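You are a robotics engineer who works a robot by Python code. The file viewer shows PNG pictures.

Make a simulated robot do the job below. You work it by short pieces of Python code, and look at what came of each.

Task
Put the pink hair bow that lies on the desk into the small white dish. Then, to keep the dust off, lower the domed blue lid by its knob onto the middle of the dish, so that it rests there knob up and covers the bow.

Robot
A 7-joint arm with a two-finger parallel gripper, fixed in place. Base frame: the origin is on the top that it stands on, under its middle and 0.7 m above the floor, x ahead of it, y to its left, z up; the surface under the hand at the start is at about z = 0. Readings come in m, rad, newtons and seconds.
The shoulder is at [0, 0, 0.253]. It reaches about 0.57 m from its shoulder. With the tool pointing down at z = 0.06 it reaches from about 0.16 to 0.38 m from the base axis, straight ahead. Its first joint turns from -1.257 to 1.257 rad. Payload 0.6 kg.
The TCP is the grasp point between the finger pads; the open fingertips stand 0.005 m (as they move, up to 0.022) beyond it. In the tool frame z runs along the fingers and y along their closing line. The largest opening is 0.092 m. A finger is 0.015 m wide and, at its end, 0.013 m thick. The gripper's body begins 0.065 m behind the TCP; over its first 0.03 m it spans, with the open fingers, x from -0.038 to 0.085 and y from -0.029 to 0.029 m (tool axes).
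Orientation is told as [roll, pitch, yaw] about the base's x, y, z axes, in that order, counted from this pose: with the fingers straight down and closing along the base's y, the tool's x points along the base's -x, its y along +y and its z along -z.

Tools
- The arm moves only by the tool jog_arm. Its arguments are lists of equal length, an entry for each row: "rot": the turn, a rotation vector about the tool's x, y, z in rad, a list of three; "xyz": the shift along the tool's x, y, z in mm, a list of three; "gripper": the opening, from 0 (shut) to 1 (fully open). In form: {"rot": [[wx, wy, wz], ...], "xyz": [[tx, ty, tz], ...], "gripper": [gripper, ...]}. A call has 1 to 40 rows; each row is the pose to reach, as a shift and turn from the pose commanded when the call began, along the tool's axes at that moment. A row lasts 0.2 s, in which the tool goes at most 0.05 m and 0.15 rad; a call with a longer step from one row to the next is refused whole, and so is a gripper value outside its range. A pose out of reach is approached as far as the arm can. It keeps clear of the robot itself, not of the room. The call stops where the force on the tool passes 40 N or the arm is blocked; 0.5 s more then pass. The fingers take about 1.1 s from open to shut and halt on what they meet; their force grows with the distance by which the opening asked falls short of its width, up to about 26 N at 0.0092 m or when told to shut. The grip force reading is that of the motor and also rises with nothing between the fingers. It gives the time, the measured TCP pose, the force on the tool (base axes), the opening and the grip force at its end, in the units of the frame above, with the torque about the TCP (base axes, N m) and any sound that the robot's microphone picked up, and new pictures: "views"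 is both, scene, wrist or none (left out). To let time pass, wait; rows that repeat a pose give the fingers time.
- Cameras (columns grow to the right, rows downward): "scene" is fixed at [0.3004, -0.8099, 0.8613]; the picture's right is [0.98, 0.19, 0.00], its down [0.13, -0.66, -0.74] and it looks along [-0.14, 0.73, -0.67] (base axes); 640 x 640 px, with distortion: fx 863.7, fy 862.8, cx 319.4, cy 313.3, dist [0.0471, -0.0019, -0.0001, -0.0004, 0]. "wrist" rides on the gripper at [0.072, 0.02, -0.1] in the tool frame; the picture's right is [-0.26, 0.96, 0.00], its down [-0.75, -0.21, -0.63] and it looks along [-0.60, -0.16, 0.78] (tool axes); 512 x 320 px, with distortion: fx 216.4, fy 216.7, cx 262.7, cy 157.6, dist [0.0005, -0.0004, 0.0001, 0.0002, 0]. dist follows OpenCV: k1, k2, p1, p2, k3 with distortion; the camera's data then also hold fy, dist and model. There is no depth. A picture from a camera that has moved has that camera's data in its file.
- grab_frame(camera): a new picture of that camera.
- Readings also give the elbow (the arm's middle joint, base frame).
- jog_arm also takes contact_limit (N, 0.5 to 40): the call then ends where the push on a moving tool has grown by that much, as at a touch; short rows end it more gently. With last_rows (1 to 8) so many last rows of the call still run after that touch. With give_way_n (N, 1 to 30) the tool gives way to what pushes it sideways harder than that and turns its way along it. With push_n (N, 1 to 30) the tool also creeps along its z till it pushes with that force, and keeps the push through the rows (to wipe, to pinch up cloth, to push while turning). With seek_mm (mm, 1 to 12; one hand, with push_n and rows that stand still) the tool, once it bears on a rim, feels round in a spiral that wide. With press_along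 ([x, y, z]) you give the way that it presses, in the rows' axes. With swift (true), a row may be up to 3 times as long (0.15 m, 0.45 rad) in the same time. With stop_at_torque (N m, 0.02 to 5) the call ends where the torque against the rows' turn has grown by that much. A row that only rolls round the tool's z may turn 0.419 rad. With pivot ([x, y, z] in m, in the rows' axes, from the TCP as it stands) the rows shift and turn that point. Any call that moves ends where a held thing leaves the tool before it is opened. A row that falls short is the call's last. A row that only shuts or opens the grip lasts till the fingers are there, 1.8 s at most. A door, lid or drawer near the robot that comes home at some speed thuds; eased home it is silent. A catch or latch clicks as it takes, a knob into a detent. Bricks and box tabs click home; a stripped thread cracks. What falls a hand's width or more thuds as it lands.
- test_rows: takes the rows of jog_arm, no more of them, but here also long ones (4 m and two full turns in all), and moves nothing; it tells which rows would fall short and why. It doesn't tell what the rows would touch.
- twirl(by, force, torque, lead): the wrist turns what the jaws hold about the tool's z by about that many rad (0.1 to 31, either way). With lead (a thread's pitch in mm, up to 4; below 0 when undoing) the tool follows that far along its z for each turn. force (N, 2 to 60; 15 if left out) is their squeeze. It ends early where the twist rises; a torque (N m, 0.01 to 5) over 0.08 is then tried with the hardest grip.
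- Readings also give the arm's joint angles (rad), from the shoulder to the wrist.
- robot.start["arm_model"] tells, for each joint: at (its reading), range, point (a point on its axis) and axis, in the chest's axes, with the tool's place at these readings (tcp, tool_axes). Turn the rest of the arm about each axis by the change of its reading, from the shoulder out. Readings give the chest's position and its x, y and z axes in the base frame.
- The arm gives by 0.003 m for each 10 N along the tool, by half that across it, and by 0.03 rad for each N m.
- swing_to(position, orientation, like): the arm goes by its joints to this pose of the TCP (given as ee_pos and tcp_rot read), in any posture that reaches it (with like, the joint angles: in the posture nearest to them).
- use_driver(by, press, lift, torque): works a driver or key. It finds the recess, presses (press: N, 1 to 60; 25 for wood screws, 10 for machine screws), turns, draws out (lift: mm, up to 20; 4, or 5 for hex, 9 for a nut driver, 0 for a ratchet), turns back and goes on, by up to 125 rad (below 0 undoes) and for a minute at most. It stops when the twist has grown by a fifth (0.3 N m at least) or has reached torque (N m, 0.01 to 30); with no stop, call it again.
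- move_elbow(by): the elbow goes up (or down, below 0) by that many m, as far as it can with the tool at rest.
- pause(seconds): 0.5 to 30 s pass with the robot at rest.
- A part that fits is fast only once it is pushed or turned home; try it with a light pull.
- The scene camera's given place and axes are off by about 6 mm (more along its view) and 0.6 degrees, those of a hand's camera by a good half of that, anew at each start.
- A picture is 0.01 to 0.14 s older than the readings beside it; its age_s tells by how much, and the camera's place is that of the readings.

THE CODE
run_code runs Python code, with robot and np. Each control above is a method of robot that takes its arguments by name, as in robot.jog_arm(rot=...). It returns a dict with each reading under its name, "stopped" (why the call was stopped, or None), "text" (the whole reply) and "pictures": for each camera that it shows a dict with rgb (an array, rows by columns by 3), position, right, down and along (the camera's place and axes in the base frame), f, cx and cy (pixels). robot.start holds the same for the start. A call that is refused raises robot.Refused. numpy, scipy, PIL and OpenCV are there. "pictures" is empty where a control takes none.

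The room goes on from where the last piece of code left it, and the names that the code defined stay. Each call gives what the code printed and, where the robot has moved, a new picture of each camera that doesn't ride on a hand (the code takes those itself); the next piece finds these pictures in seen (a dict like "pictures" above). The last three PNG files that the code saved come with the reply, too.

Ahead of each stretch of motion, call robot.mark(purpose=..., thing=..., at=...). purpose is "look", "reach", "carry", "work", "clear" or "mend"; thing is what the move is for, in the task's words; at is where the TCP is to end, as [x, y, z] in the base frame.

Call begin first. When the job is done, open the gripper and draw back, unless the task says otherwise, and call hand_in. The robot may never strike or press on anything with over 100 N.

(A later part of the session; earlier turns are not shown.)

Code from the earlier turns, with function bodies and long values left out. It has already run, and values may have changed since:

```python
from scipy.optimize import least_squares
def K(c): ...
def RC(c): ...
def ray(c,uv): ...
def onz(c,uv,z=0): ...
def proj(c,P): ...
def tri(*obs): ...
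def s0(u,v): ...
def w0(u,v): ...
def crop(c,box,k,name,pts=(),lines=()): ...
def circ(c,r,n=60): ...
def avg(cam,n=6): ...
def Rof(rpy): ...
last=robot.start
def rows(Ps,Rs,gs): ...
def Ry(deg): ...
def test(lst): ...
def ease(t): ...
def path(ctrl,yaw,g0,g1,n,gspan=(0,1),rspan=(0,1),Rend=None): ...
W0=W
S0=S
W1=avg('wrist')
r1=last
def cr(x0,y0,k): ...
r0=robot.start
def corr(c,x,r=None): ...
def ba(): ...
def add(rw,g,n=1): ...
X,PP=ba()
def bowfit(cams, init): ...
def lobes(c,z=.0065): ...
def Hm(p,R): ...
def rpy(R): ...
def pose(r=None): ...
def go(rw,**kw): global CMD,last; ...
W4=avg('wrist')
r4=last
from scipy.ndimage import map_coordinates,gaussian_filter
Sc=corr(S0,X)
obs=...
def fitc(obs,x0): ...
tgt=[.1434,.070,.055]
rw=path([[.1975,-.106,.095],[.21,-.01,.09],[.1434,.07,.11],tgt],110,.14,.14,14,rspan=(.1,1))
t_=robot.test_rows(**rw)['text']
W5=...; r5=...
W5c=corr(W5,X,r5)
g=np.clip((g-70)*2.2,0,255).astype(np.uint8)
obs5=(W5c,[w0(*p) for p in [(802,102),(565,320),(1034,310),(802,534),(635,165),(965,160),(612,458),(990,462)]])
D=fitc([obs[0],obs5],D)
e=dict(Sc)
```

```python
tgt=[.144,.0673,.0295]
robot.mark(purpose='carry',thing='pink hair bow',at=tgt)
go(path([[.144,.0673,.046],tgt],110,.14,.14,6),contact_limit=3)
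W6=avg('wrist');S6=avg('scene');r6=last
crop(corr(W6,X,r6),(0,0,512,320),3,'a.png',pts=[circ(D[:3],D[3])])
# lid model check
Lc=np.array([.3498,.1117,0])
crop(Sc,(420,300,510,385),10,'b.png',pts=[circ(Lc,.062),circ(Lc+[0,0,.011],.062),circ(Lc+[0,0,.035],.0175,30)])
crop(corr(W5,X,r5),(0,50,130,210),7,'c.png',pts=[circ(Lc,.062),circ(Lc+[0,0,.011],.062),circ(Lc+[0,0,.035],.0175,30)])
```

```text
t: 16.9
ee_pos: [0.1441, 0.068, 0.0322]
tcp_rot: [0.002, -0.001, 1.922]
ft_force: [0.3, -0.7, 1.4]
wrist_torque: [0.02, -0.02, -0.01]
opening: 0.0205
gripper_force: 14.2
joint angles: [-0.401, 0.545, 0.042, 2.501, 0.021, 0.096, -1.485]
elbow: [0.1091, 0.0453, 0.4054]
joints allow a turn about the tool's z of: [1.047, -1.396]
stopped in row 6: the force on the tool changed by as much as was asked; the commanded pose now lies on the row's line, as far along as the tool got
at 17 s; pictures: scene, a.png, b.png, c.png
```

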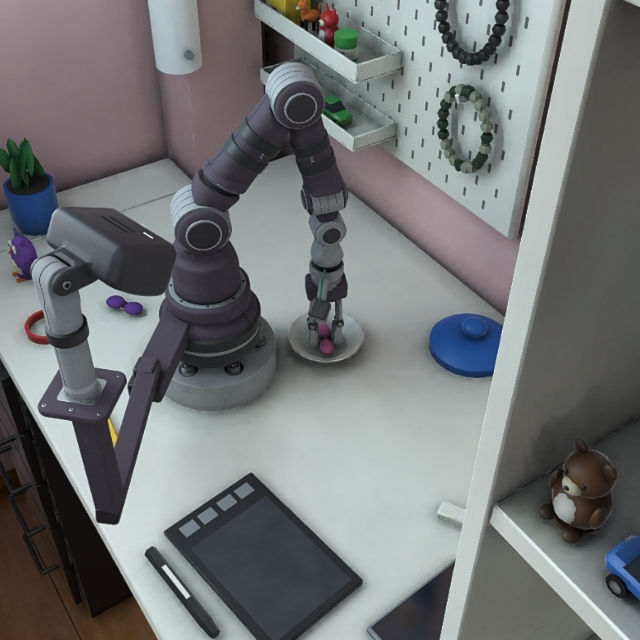

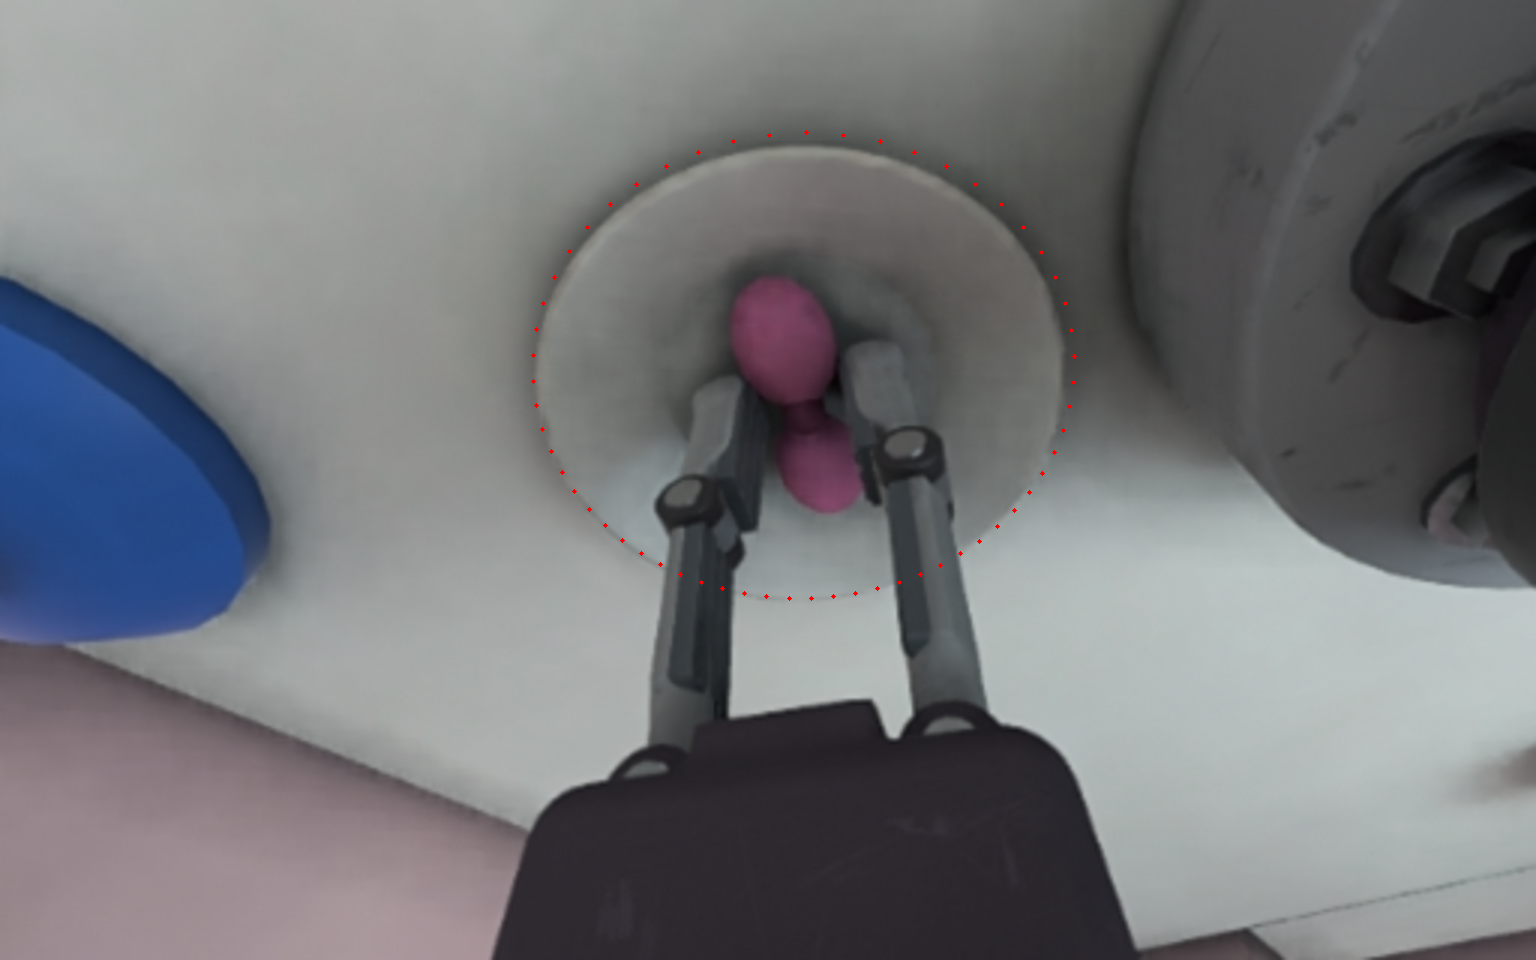

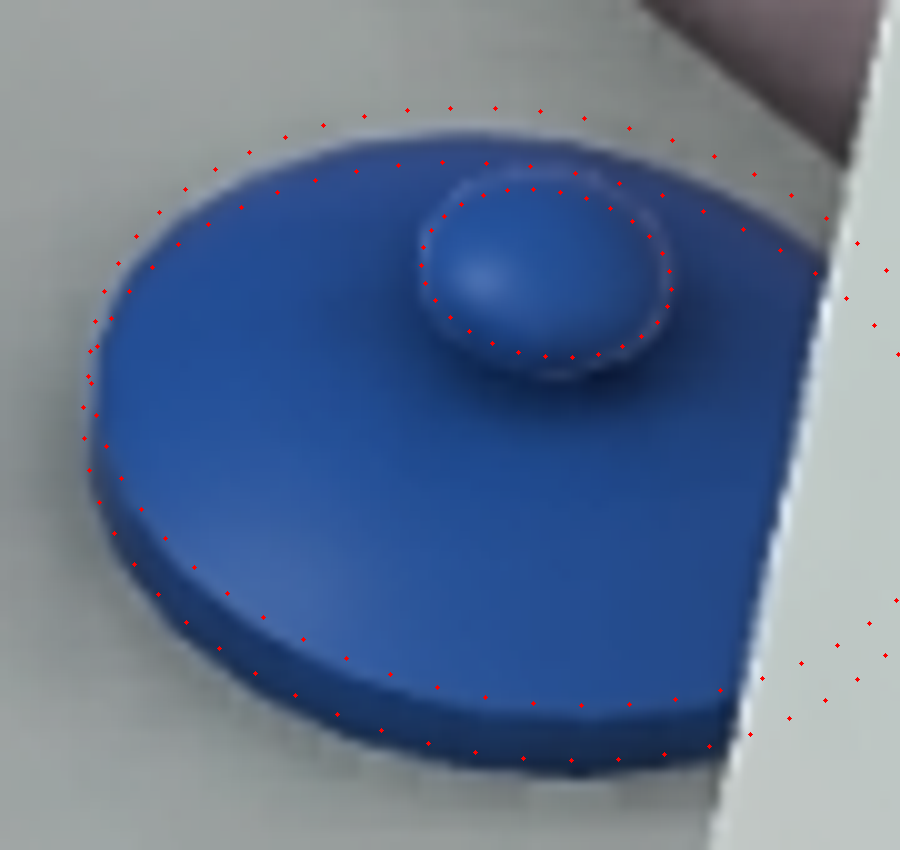

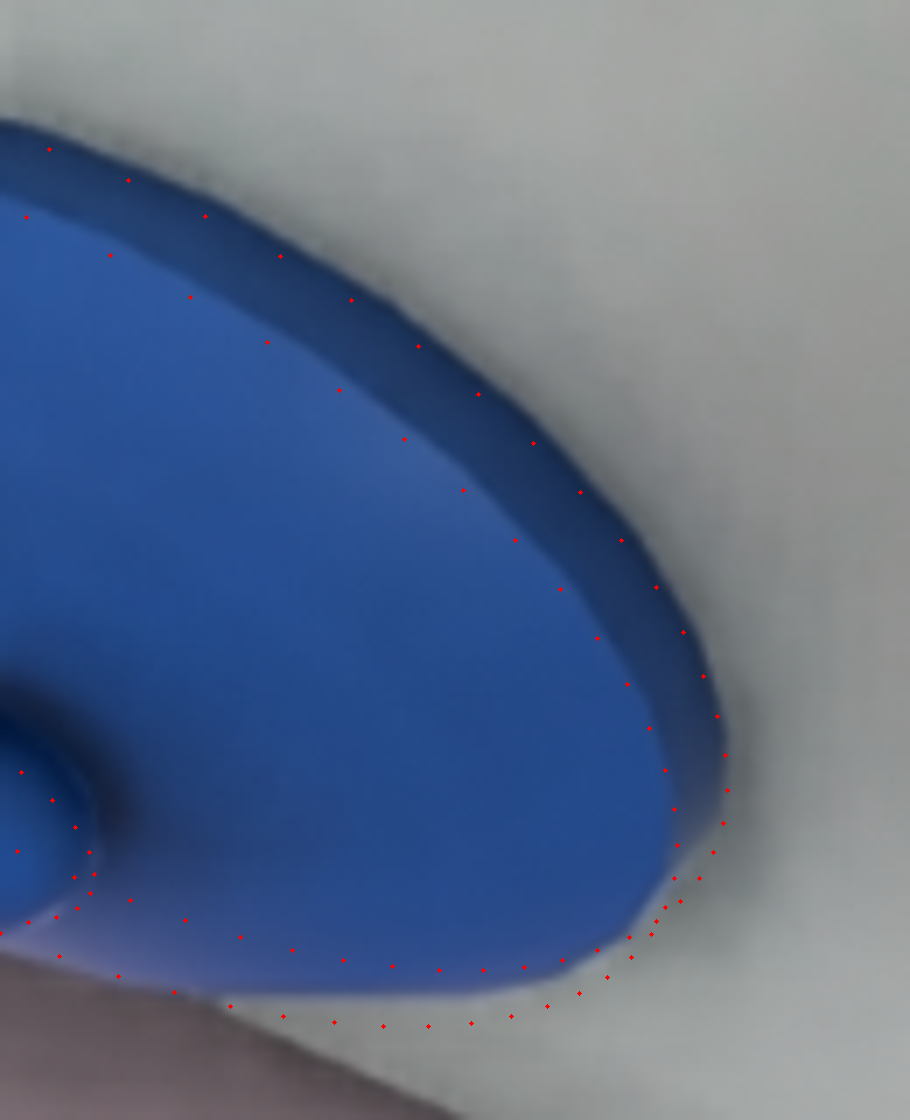

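```python
CMD=Hm([.144,.0673,.0317],Ry(110))
robot.mark(purpose='clear',thing='pink hair bow',at=[.144,.0673,.032])
go(dict(xyz=[[0,0,0]],rot=[[0,0,0]],gripper=[.36]))
tgt=[.350,.108,.085]
rw=path([[.144,.0673,.125],[.25,.088,.11],[.350,.108,.14],tgt],110,.36,.62,13,gspan=(.3,.8))
robot.mark(purpose='reach',thing='knob of the domed blue lid',at=[.350,.108,.051])
go(rw)
W7=avg('wrist');S7=avg('scene');r7=last
Lc=np.array([.350,.108,0])
crop(corr(W7,X,r7),(120,0,400,220),5,'a.png',pts=[circ(Lc+[0,0,.011],.061),circ(Lc+[0,0,.038],.0178,30)])
crop(corr(S7,X),(275,295,380,380),10,'b.png',pts=[circ(D[:3],D[3])])
```

```text
t: 17.6
ee_pos: [0.144, 0.068, 0.0322]
tcp_rot: [0.002, -0.001, 1.922]
ft_force: [0.1, -0.2, -0.9]
mean force: [0.12, 0.0, 0.22]
wrist_torque: [0.03, 0.02, 0.0]
opening: 0.033
gripper_force: 0.0
joint angles: [-0.401, 0.545, 0.042, 2.501, 0.021, 0.096, -1.485]
elbow: [0.1091, 0.0453, 0.4054]
joints allow a turn about the tool's z of: [1.047, -1.396]
t: 20.8
ee_pos: [0.3502, 0.108, 0.0871]
tcp_rot: [0.0, -0.001, 1.923]
ft_force: [1.1, 0.8, -0.8]
wrist_torque: [0.01, 0.01, 0.0]
opening: 0.0582
gripper_force: 0.1
joint angles: [-0.3, 1.105, -0.012, 0.833, -0.031, 1.203, -1.599]
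elbow: [0.175, 0.053, 0.3198]
joints allow a turn about the tool's z of: [5.411, -2.094]
at 21 s; pictures: scene, a.png, b.png
```

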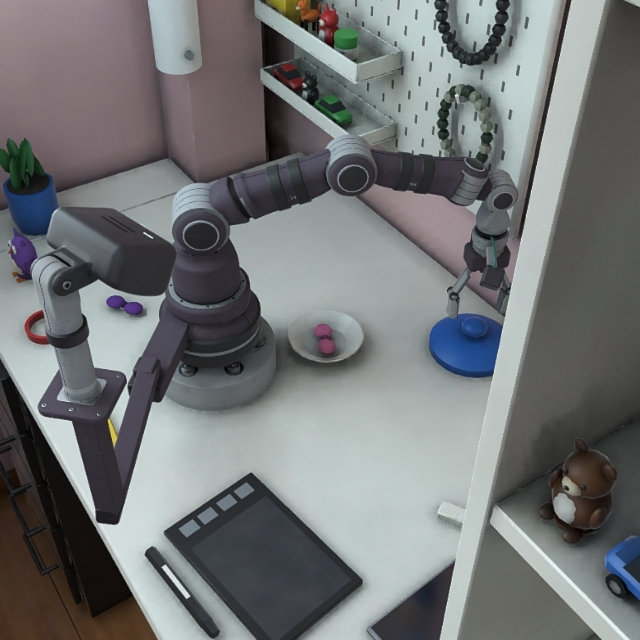

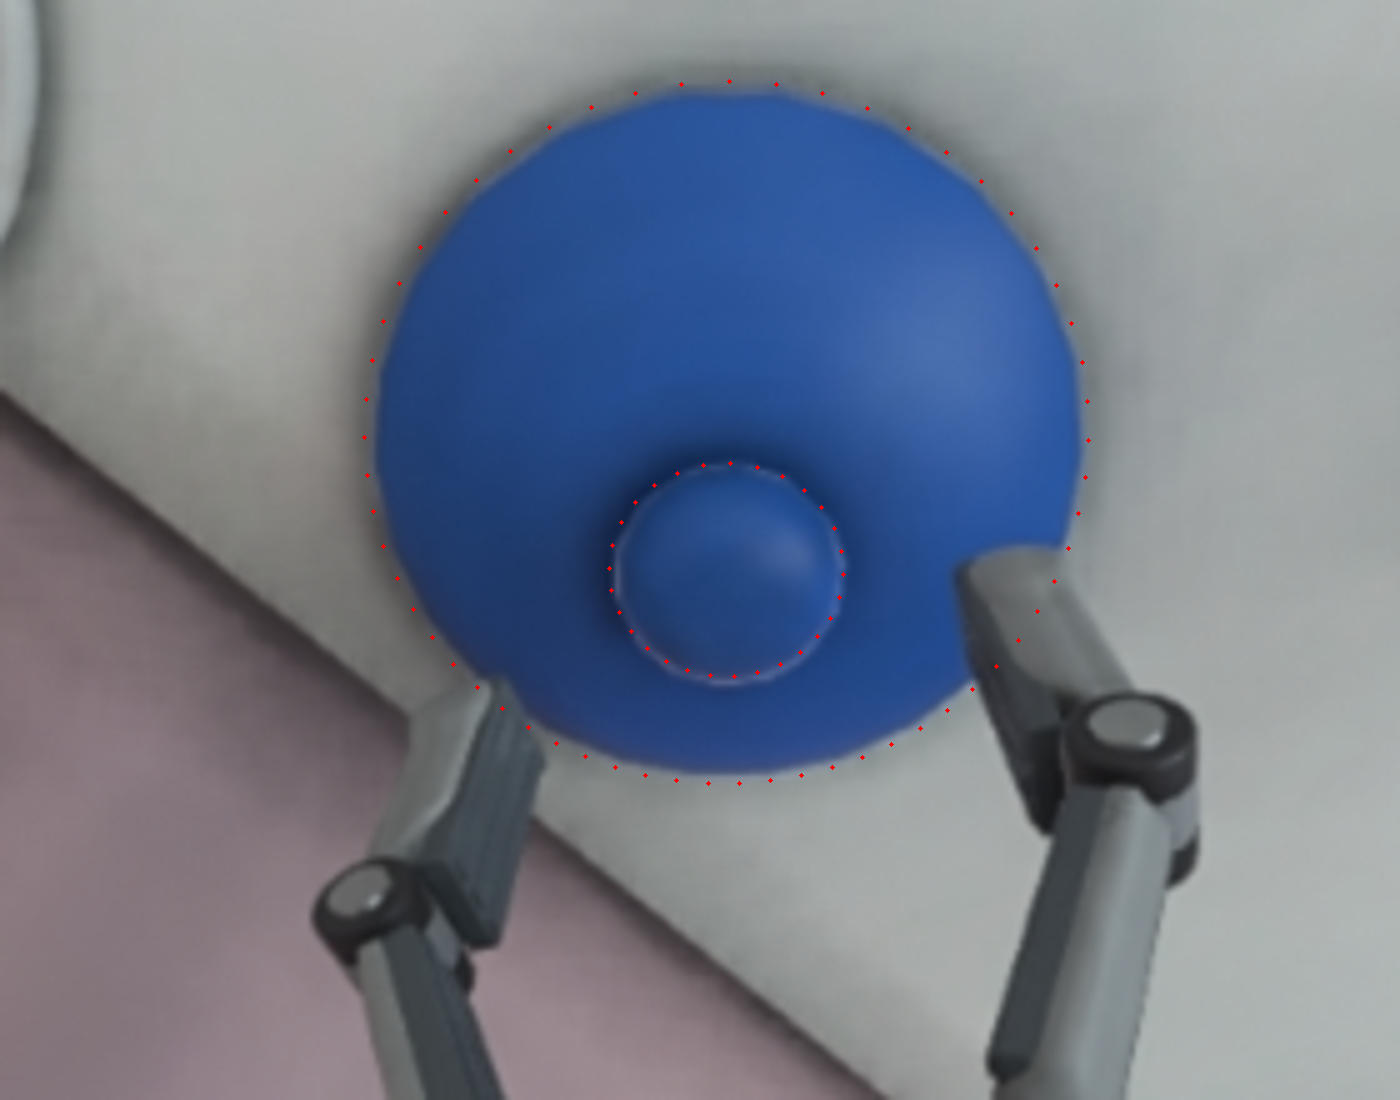

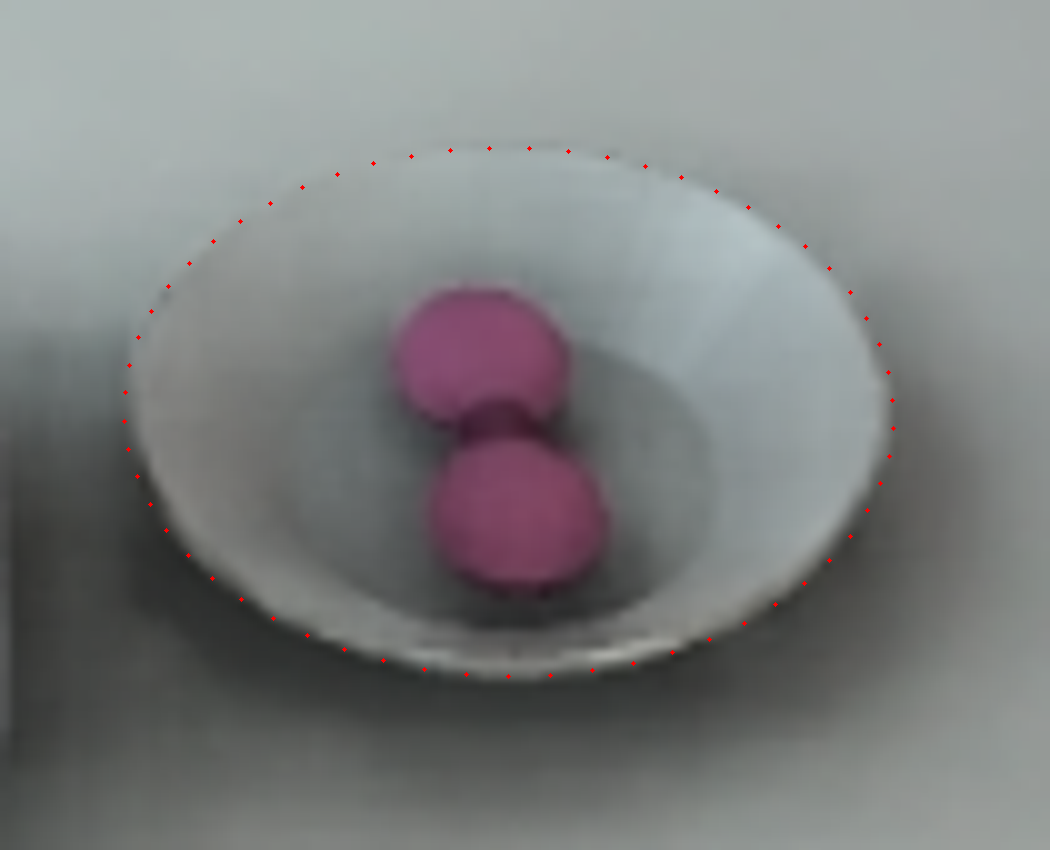

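```python
tgt=[.350,.108,.0503]
go(path([tgt],110,.62,.56,5))
W8=avg('wrist');S8=avg('scene');r8=last
crop(corr(W8,X,r8),(120,0,400,220),5,'a.png',pts=[circ(Lc+[0,0,.011],.060),circ(Lc+[0,0,.038],.0178,30)])
crop(corr(S8,X),(420,285,520,385),9,'b.png')
```

```text
t: 22.4
ee_pos: [0.3505, 0.1077, 0.0518]
tcp_rot: [-0.003, -0.001, 1.922]
ft_force: [0.0, -0.7, 0.5]
wrist_torque: [-0.01, 0.0, -0.01]
opening: 0.0511
gripper_force: 0.0
joint angles: [-0.3, 1.206, -0.017, 0.822, -0.037, 1.11, -1.595]
elbow: [0.1778, 0.0549, 0.2996]
joints allow a turn about the tool's z of: [5.411, -2.094]
at 22 s; pictures: scene, a.png, b.png
```

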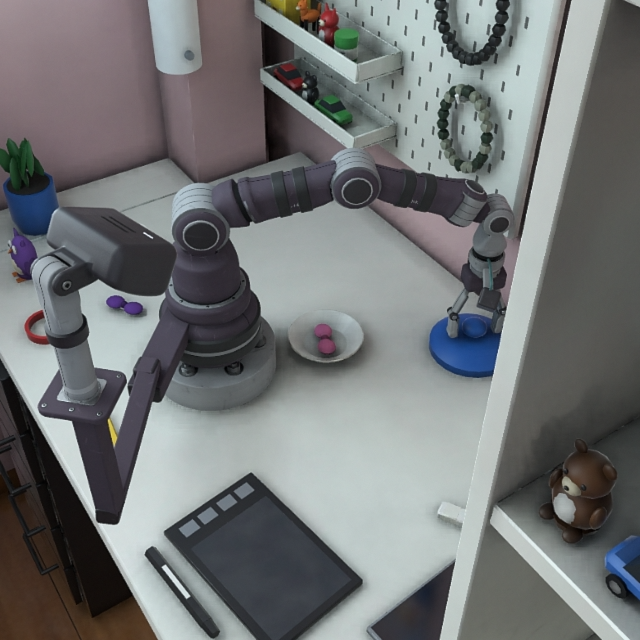

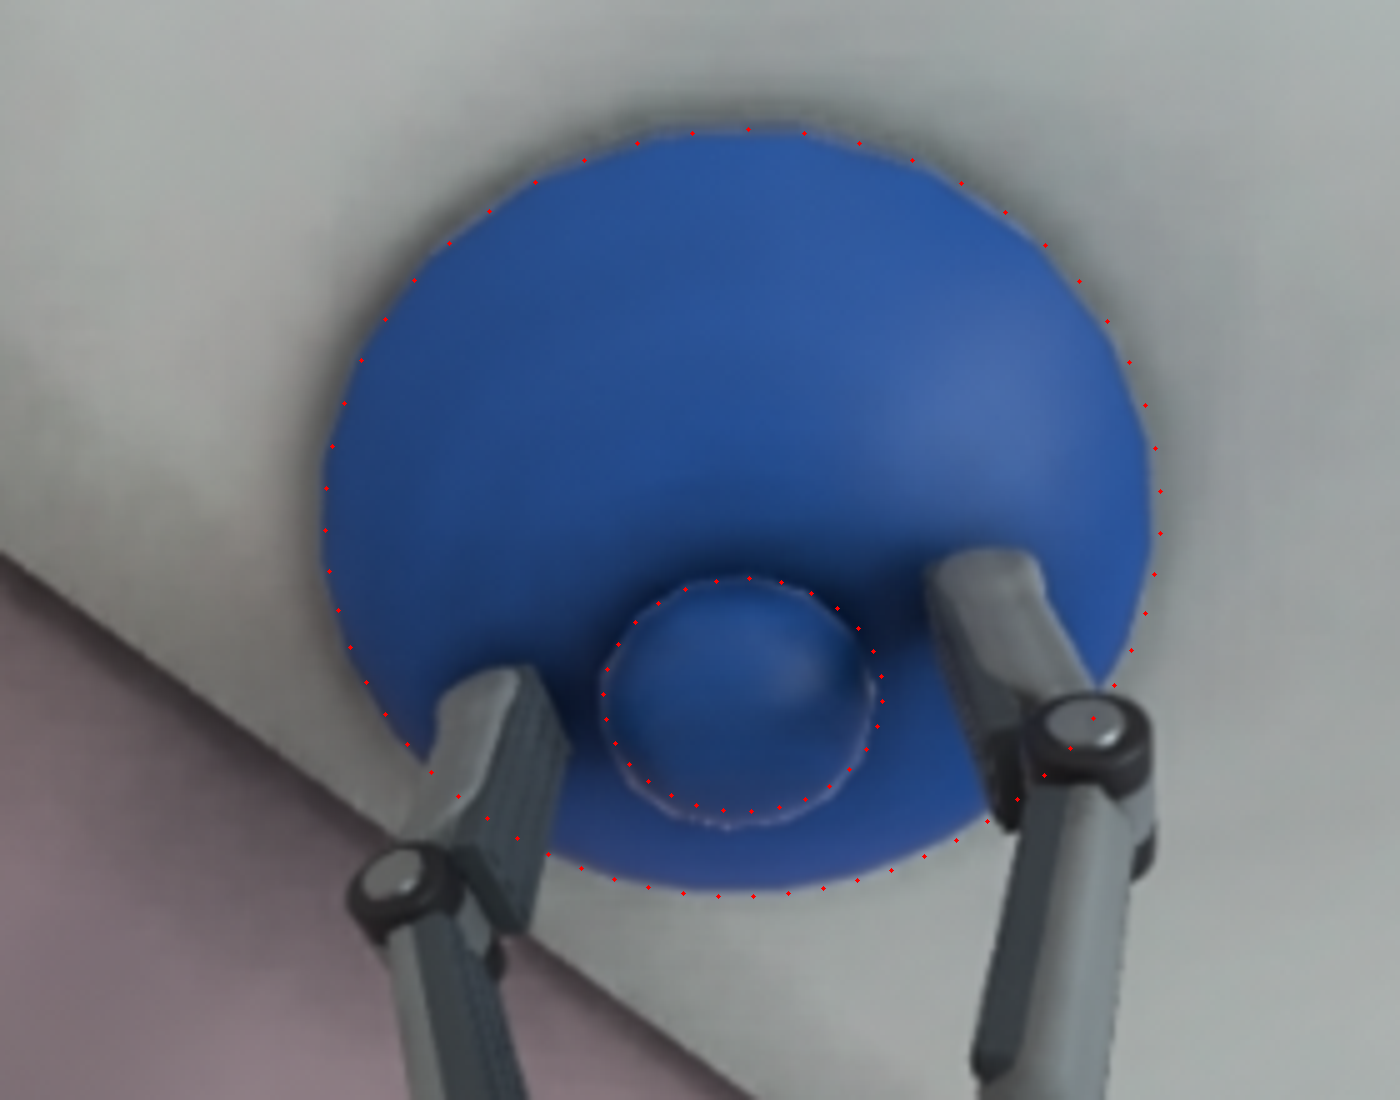

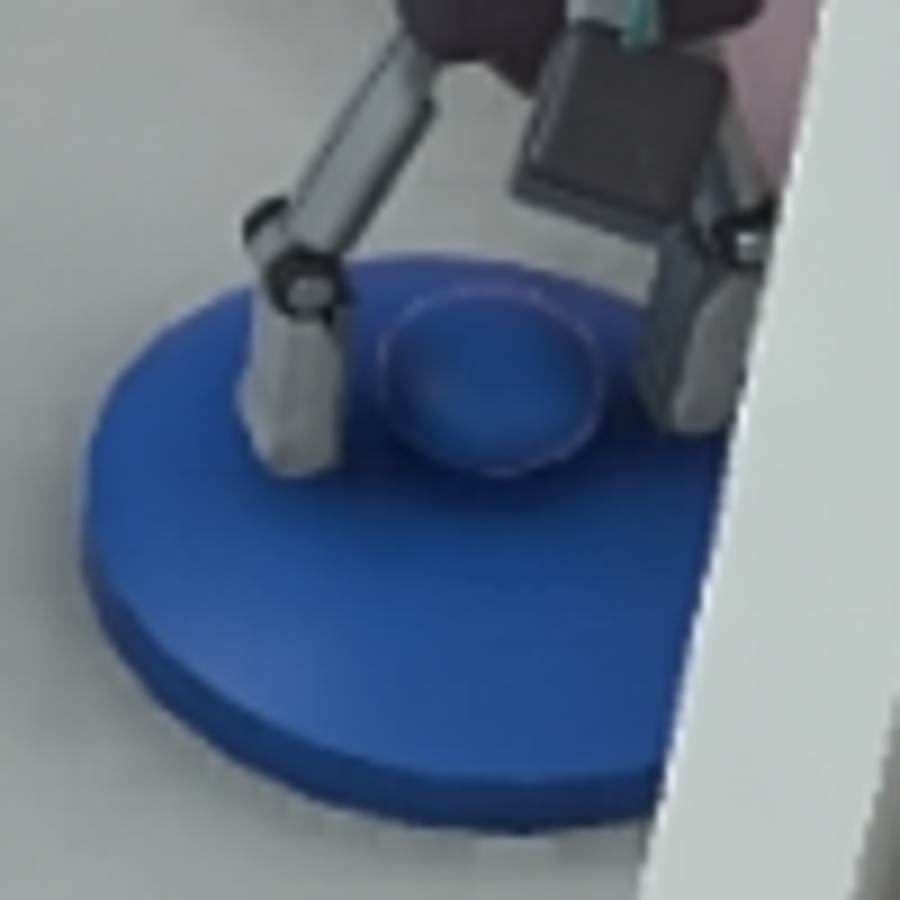

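```python
go(dict(xyz=[[0,0,0]],rot=[[0,0,0]],gripper=[.25]))
W9=avg('wrist');S9=avg('scene');r9=last
crop(corr(W9,X,r9),(120,0,400,220),5,'a.png',pts=[circ(Lc+[0,0,.011],.060),circ(Lc+[0,0,.038],.0178,30)])
# dish rim by edge search
def rimfit(c,z,c0,r0_,skip=lambda uv:False):
    g=gaussian_filter(c['rgb'].astype(float).mean(2),.6); P=[]
    for a in np.linspace(0,2*np.pi,90,endpoint=False):
        rr=np.linspace(r0_-.005,r0_+.005,41); Q=np.c_[c0[0]+rr*np.cos(a),c0[1]+rr*np.sin(a),0*rr+z]
        uv=proj(c,Q)
        if skip(uv[20]): continue
        v=map_coordinates(g,[uv[:,1],uv[:,0]],order=3); d=np.gradient(v); i=np.argmax(np.abs(d))
        if 2<i<38 and abs(d[i])>.4: P.append(Q[i,:2])
    P=np.array(P); s=least_squares(lambda x:(np.linalg.norm(P-x[:2],axis=1)-x[2])*1000,[c0[0],c0[1],r0_],loss='cauchy',f_scale=.4,x_scale=.001)
    return s.x,len(P),np.median(np.abs(s.fun))
for z in(.020,.0215):
    for n,c in [('S0',Sc),('S9',corr(S9,X)),('W5',corr(W5,X,r5)),('W6',corr(W6,X,r6))]: print(z,n,rimfit(c,z,D,.054))
```

```text
t: 23.3
ee_pos: [0.3506, 0.1077, 0.0519]
tcp_rot: [-0.003, -0.001, 1.922]
ft_force: [0.2, -0.6, 0.1]
mean force: [0.03, 0.13, 0.62]
wrist_torque: [0.0, -0.03, 0.02]
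opening: 0.0351
gripper_force: 25.7
joint angles: [-0.3, 1.206, -0.017, 0.822, -0.037, 1.112, -1.595]
elbow: [0.1778, 0.0549, 0.2996]
joints allow a turn about the tool's z of: [5.411, -2.094]
0.02 S0 (array([0.1436, 0.0692, 0.054 ]), 84, np.float64(0.4477927377980785))
0.02 S9 (array([0.1435, 0.0692, 0.054 ]), 87, np.float64(0.42446492104459416))
0.02 W5 (array([0.1444, 0.0671, 0.0541]), 83, np.float64(0.1862627803606992))
0.02 W6 (array([0.1445, 0.0694, 0.0543]), 86, np.float64(0.2146321615247547))
0.0215 S0 (array([0.144 , 0.0676, 0.0538]), 83, np.float64(0.4219195961753103))
0.0215 S9 (array([0.1437, 0.0676, 0.054 ]), 88, np.float64(0.46078105092921606))
0.0215 W5 (array([0.1445, 0.0663, 0.0535]), 85, np.float64(0.20040431663335967))
0.0215 W6 (array([0.1446, 0.0686, 0.0537]), 87, np.float64(0.18672447569739042))
at 23 s; pictures: scene, a.png
```

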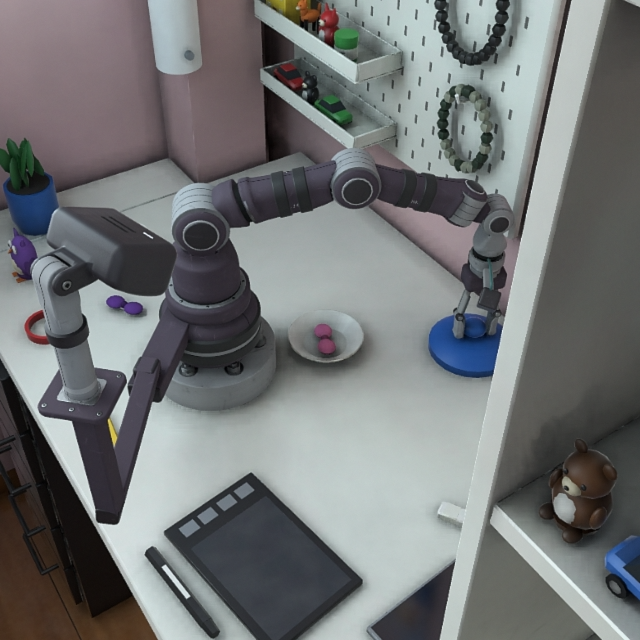

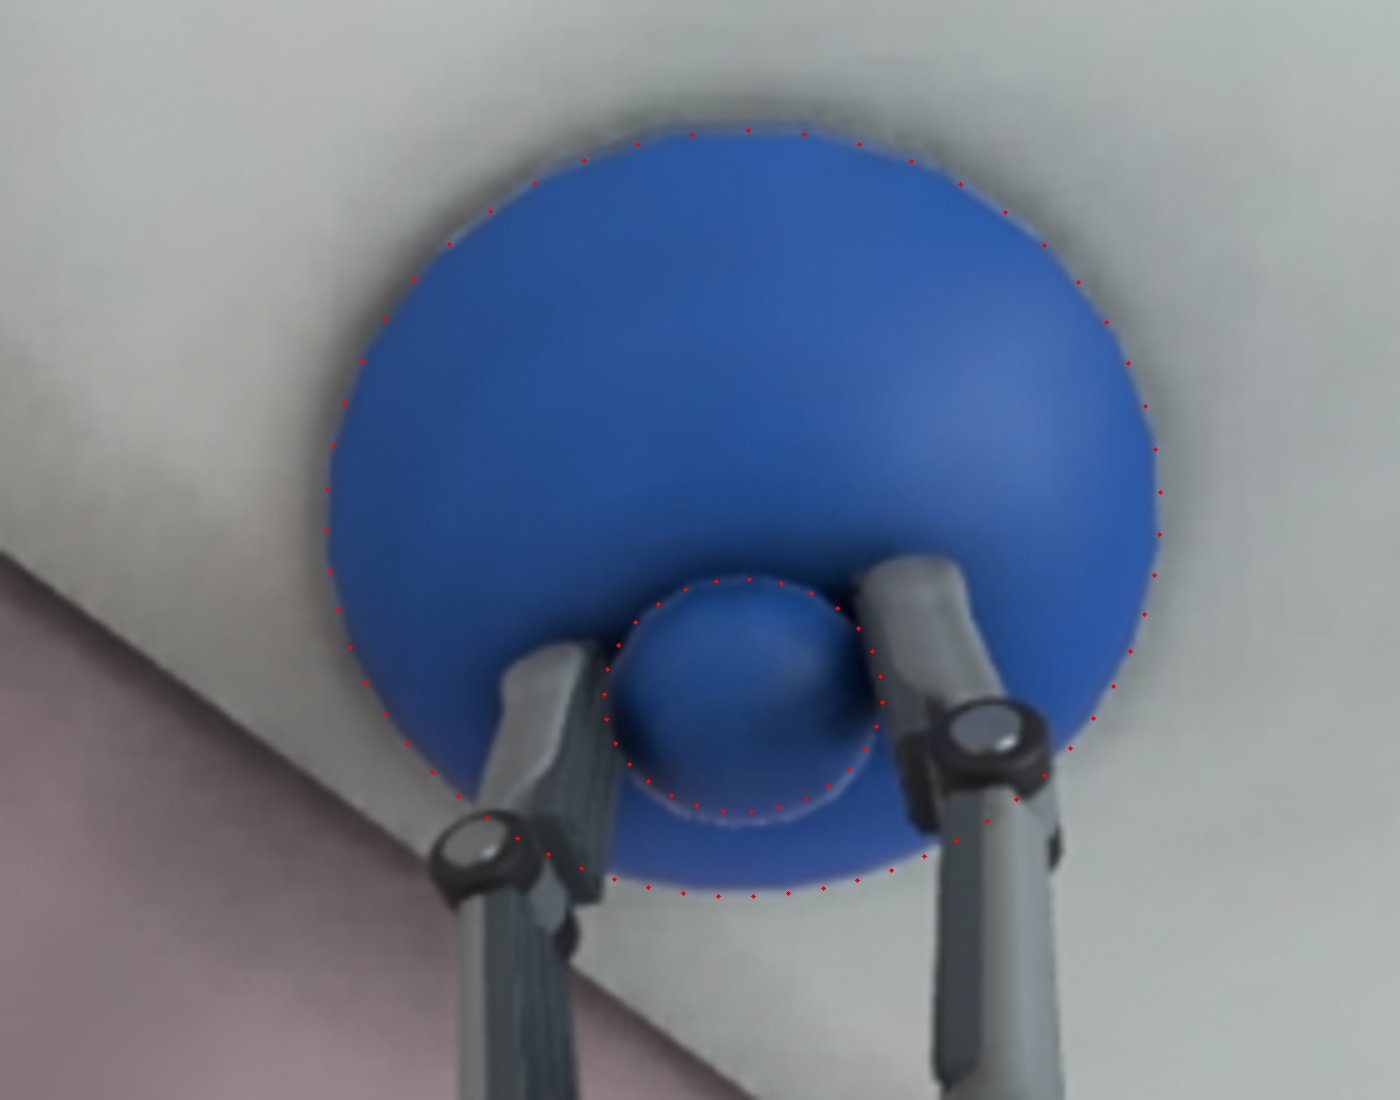

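```python
tgt=[.144,.068,.0875]
rw=path([[.348,.107,.115],[.25,.088,.105],[.144,.068,.13],tgt],110,.25,.25,15)
t_=robot.test_rows(**rw)['text'];print(t_)
if 'every row is in reach' in t_:
    robot.mark(purpose='carry',thing='domed blue lid',at=[.144,.068,.065])
    go(rw)
    W10=avg('wrist');S10=avg('scene');r10=last
    p=np.array(last['ee_pos']);Lb=p-[0,0,.0518]
    crop(corr(W10,X,r10),(120,0,400,220),5,'a.png',pts=[circ(Lb+[0,0,.011],.060),circ(Lb+[0,0,.038],.0178,30)],lines=[circ([.144,.068,.021],.054)])
    crop(corr(S10,X),(270,270,385,380),9,'b.png',pts=[circ(Lb,.060),circ([.144,.068,.021],.054)])
```

```text
every row is in reach
t: 26.7
ee_pos: [0.1435, 0.0679, 0.0873]
tcp_rot: [-0.003, -0.001, 1.922]
ft_force: [-1.0, -0.4, -0.2]
wrist_torque: [0.01, -0.03, 0.0]
opening: 0.0351
gripper_force: 25.7
joint angles: [-0.435, 0.192, 0.009, 2.519, 0.002, 0.428, -1.478]
elbow: [0.0535, 0.0254, 0.4375]
joints allow a turn about the tool's z of: [4.363, -1.396]
at 27 s; pictures: scene, a.png, b.png
```

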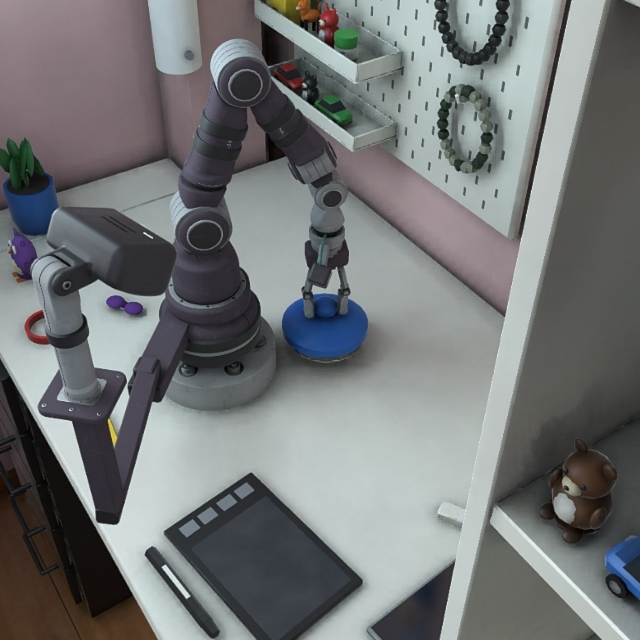

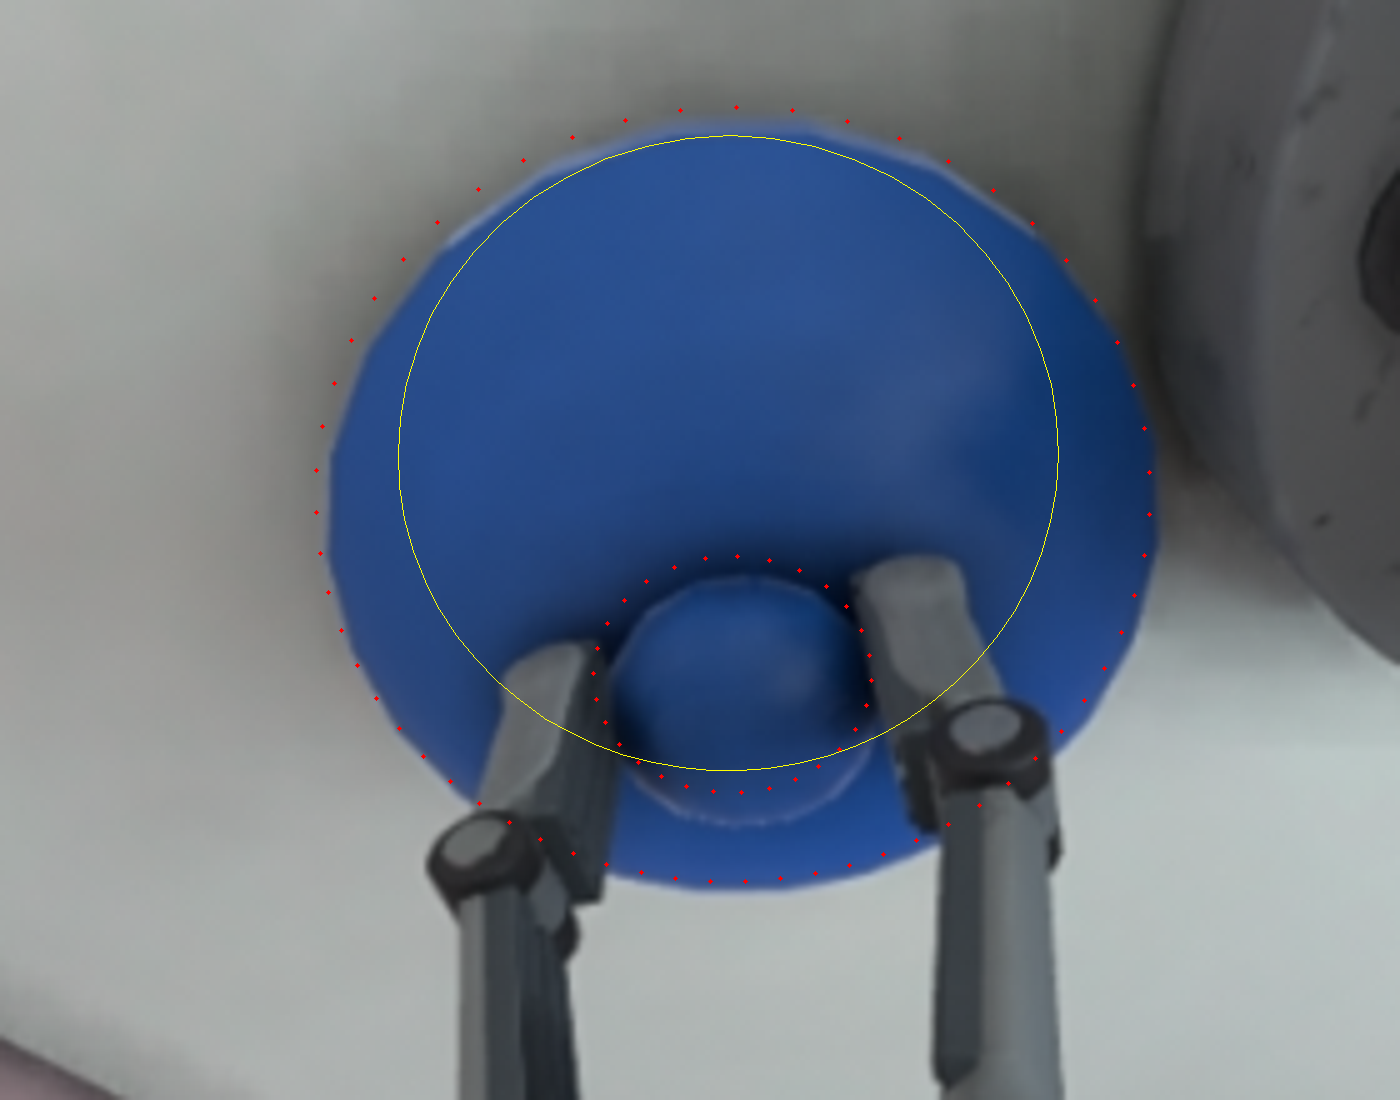

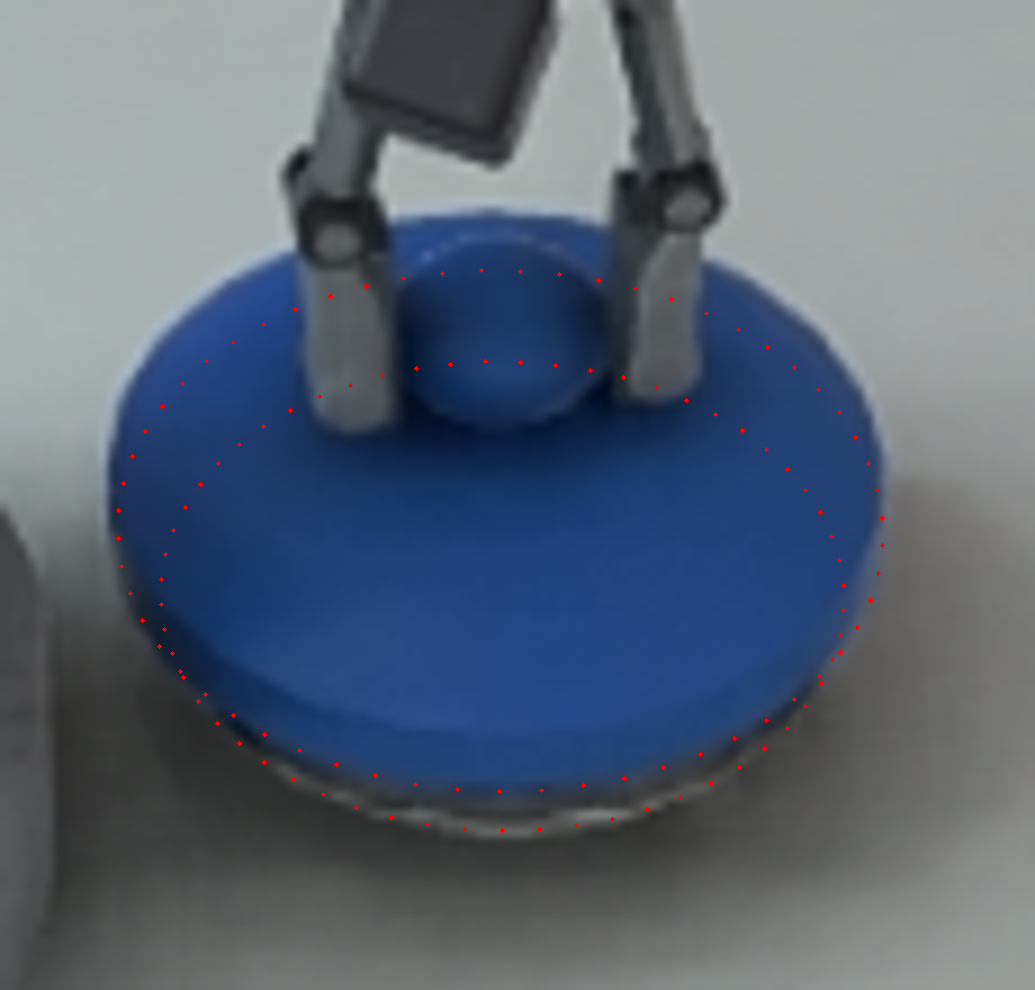

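```python
from scipy.spatial import ConvexHull
def lidfit(c,zb,c0,h=.011):
    im=c['rgb'].astype(float); g=gaussian_filter(im[...,2]-im[...,0],.5)
    def hull(x):
        uv=proj(c,np.r_[circ([x[0],x[1],zb],x[2],120),circ([x[0],x[1],zb+h],x[2],120)]); return ConvexHull(uv),uv
    H,uv=hull([c0[0],c0[1],.06]); ce=uv.mean(0); E=[]
    for q in uv[H.vertices]:
        n=(q-ce)/np.linalg.norm(q-ce); t=np.linspace(-4,4,41); Q=q+t[:,None]*n
        v=map_coordinates(g,[Q[:,1],Q[:,0]],order=3)
        if v[0]>30 and v[-1]<15:
            i=np.argmin(np.gradient(v)); E.append(Q[i])
    E=np.array(E)
    def res(x):
        e=hull(x)[0].equations; return (E@e[:,:2].T+e[:,2]).max(1)
    s=least_squares(res,[c0[0],c0[1],.06],loss='cauchy',f_scale=.4,x_scale=.001)
    return s.x,len(E),np.median(np.abs(s.fun))
for zb in(.0355,.0365): print(zb,lidfit(corr(S10,X),zb,[.1435,.068]))
print(lidfit(corr(S9,X),0,[.35,.108]))
```

```text
0.0355 (array([0.1424, 0.0682, 0.0604]), 112, np.float64(0.1708124352964262))
0.0365 (array([0.1426, 0.0672, 0.0603]), 112, np.float64(0.16270730146894152))
(array([0.3483, 0.1067, 0.0601]), 78, np.float64(0.14059543587270973))
at 27 s; pictures: none, as the robot has not moved
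```

```python
zs=[.0855,.082,.078,.075,.0725,.070,.068,.066,.0645,.063,.0615,.060,.0585,.057]
xy=np.array([.1451,.0682]);p0=CMD[:2,3].copy()
Ps=[np.r_[p0+(xy-p0)*min(1,(i+1)/3),z] for i,z in enumerate(zs)]
robot.mark(purpose='carry',thing='domed blue lid',at=[.1445,.068,.065])
go(rows(Ps,[Ry(110)]*len(zs),[.25]*len(zs)),contact_limit=3)
W11=avg('wrist');S11=avg('scene');r11=last
p=np.array(last['ee_pos']);Lb=p-[0,0,.0515]
print(lidfit(corr(S11,X),Lb[2],[.1435,.068]))
crop(corr(W11,X,r11),(120,0,400,220),5,'a.png')
crop(corr(S11,X),(270,270,385,380),9,'b.png',pts=[circ(Lb,.060)])
```

```text
t: 28.4
ee_pos: [0.1441, 0.0688, 0.0769]
tcp_rot: [-0.004, 0.002, 1.923]
ft_force: [0.4, -0.9, 1.2]
wrist_torque: [0.01, -0.06, -0.01]
opening: 0.0351
gripper_force: 26.1
joint angles: [-0.433, 0.267, 0.009, 2.517, 0.002, 0.354, -1.482]
elbow: [0.0665, 0.0309, 0.4281]
joints allow a turn about the tool's z of: [4.363, -1.396]
stopped in row 6: the force on the tool changed by as much as was asked; the commanded pose now lies on the row's line, as far along as the tool got
(array([0.144 , 0.0669, 0.0603]), 110, np.float64(0.17604378132884335))
at 28 s; pictures: scene, a.png, b.png
```

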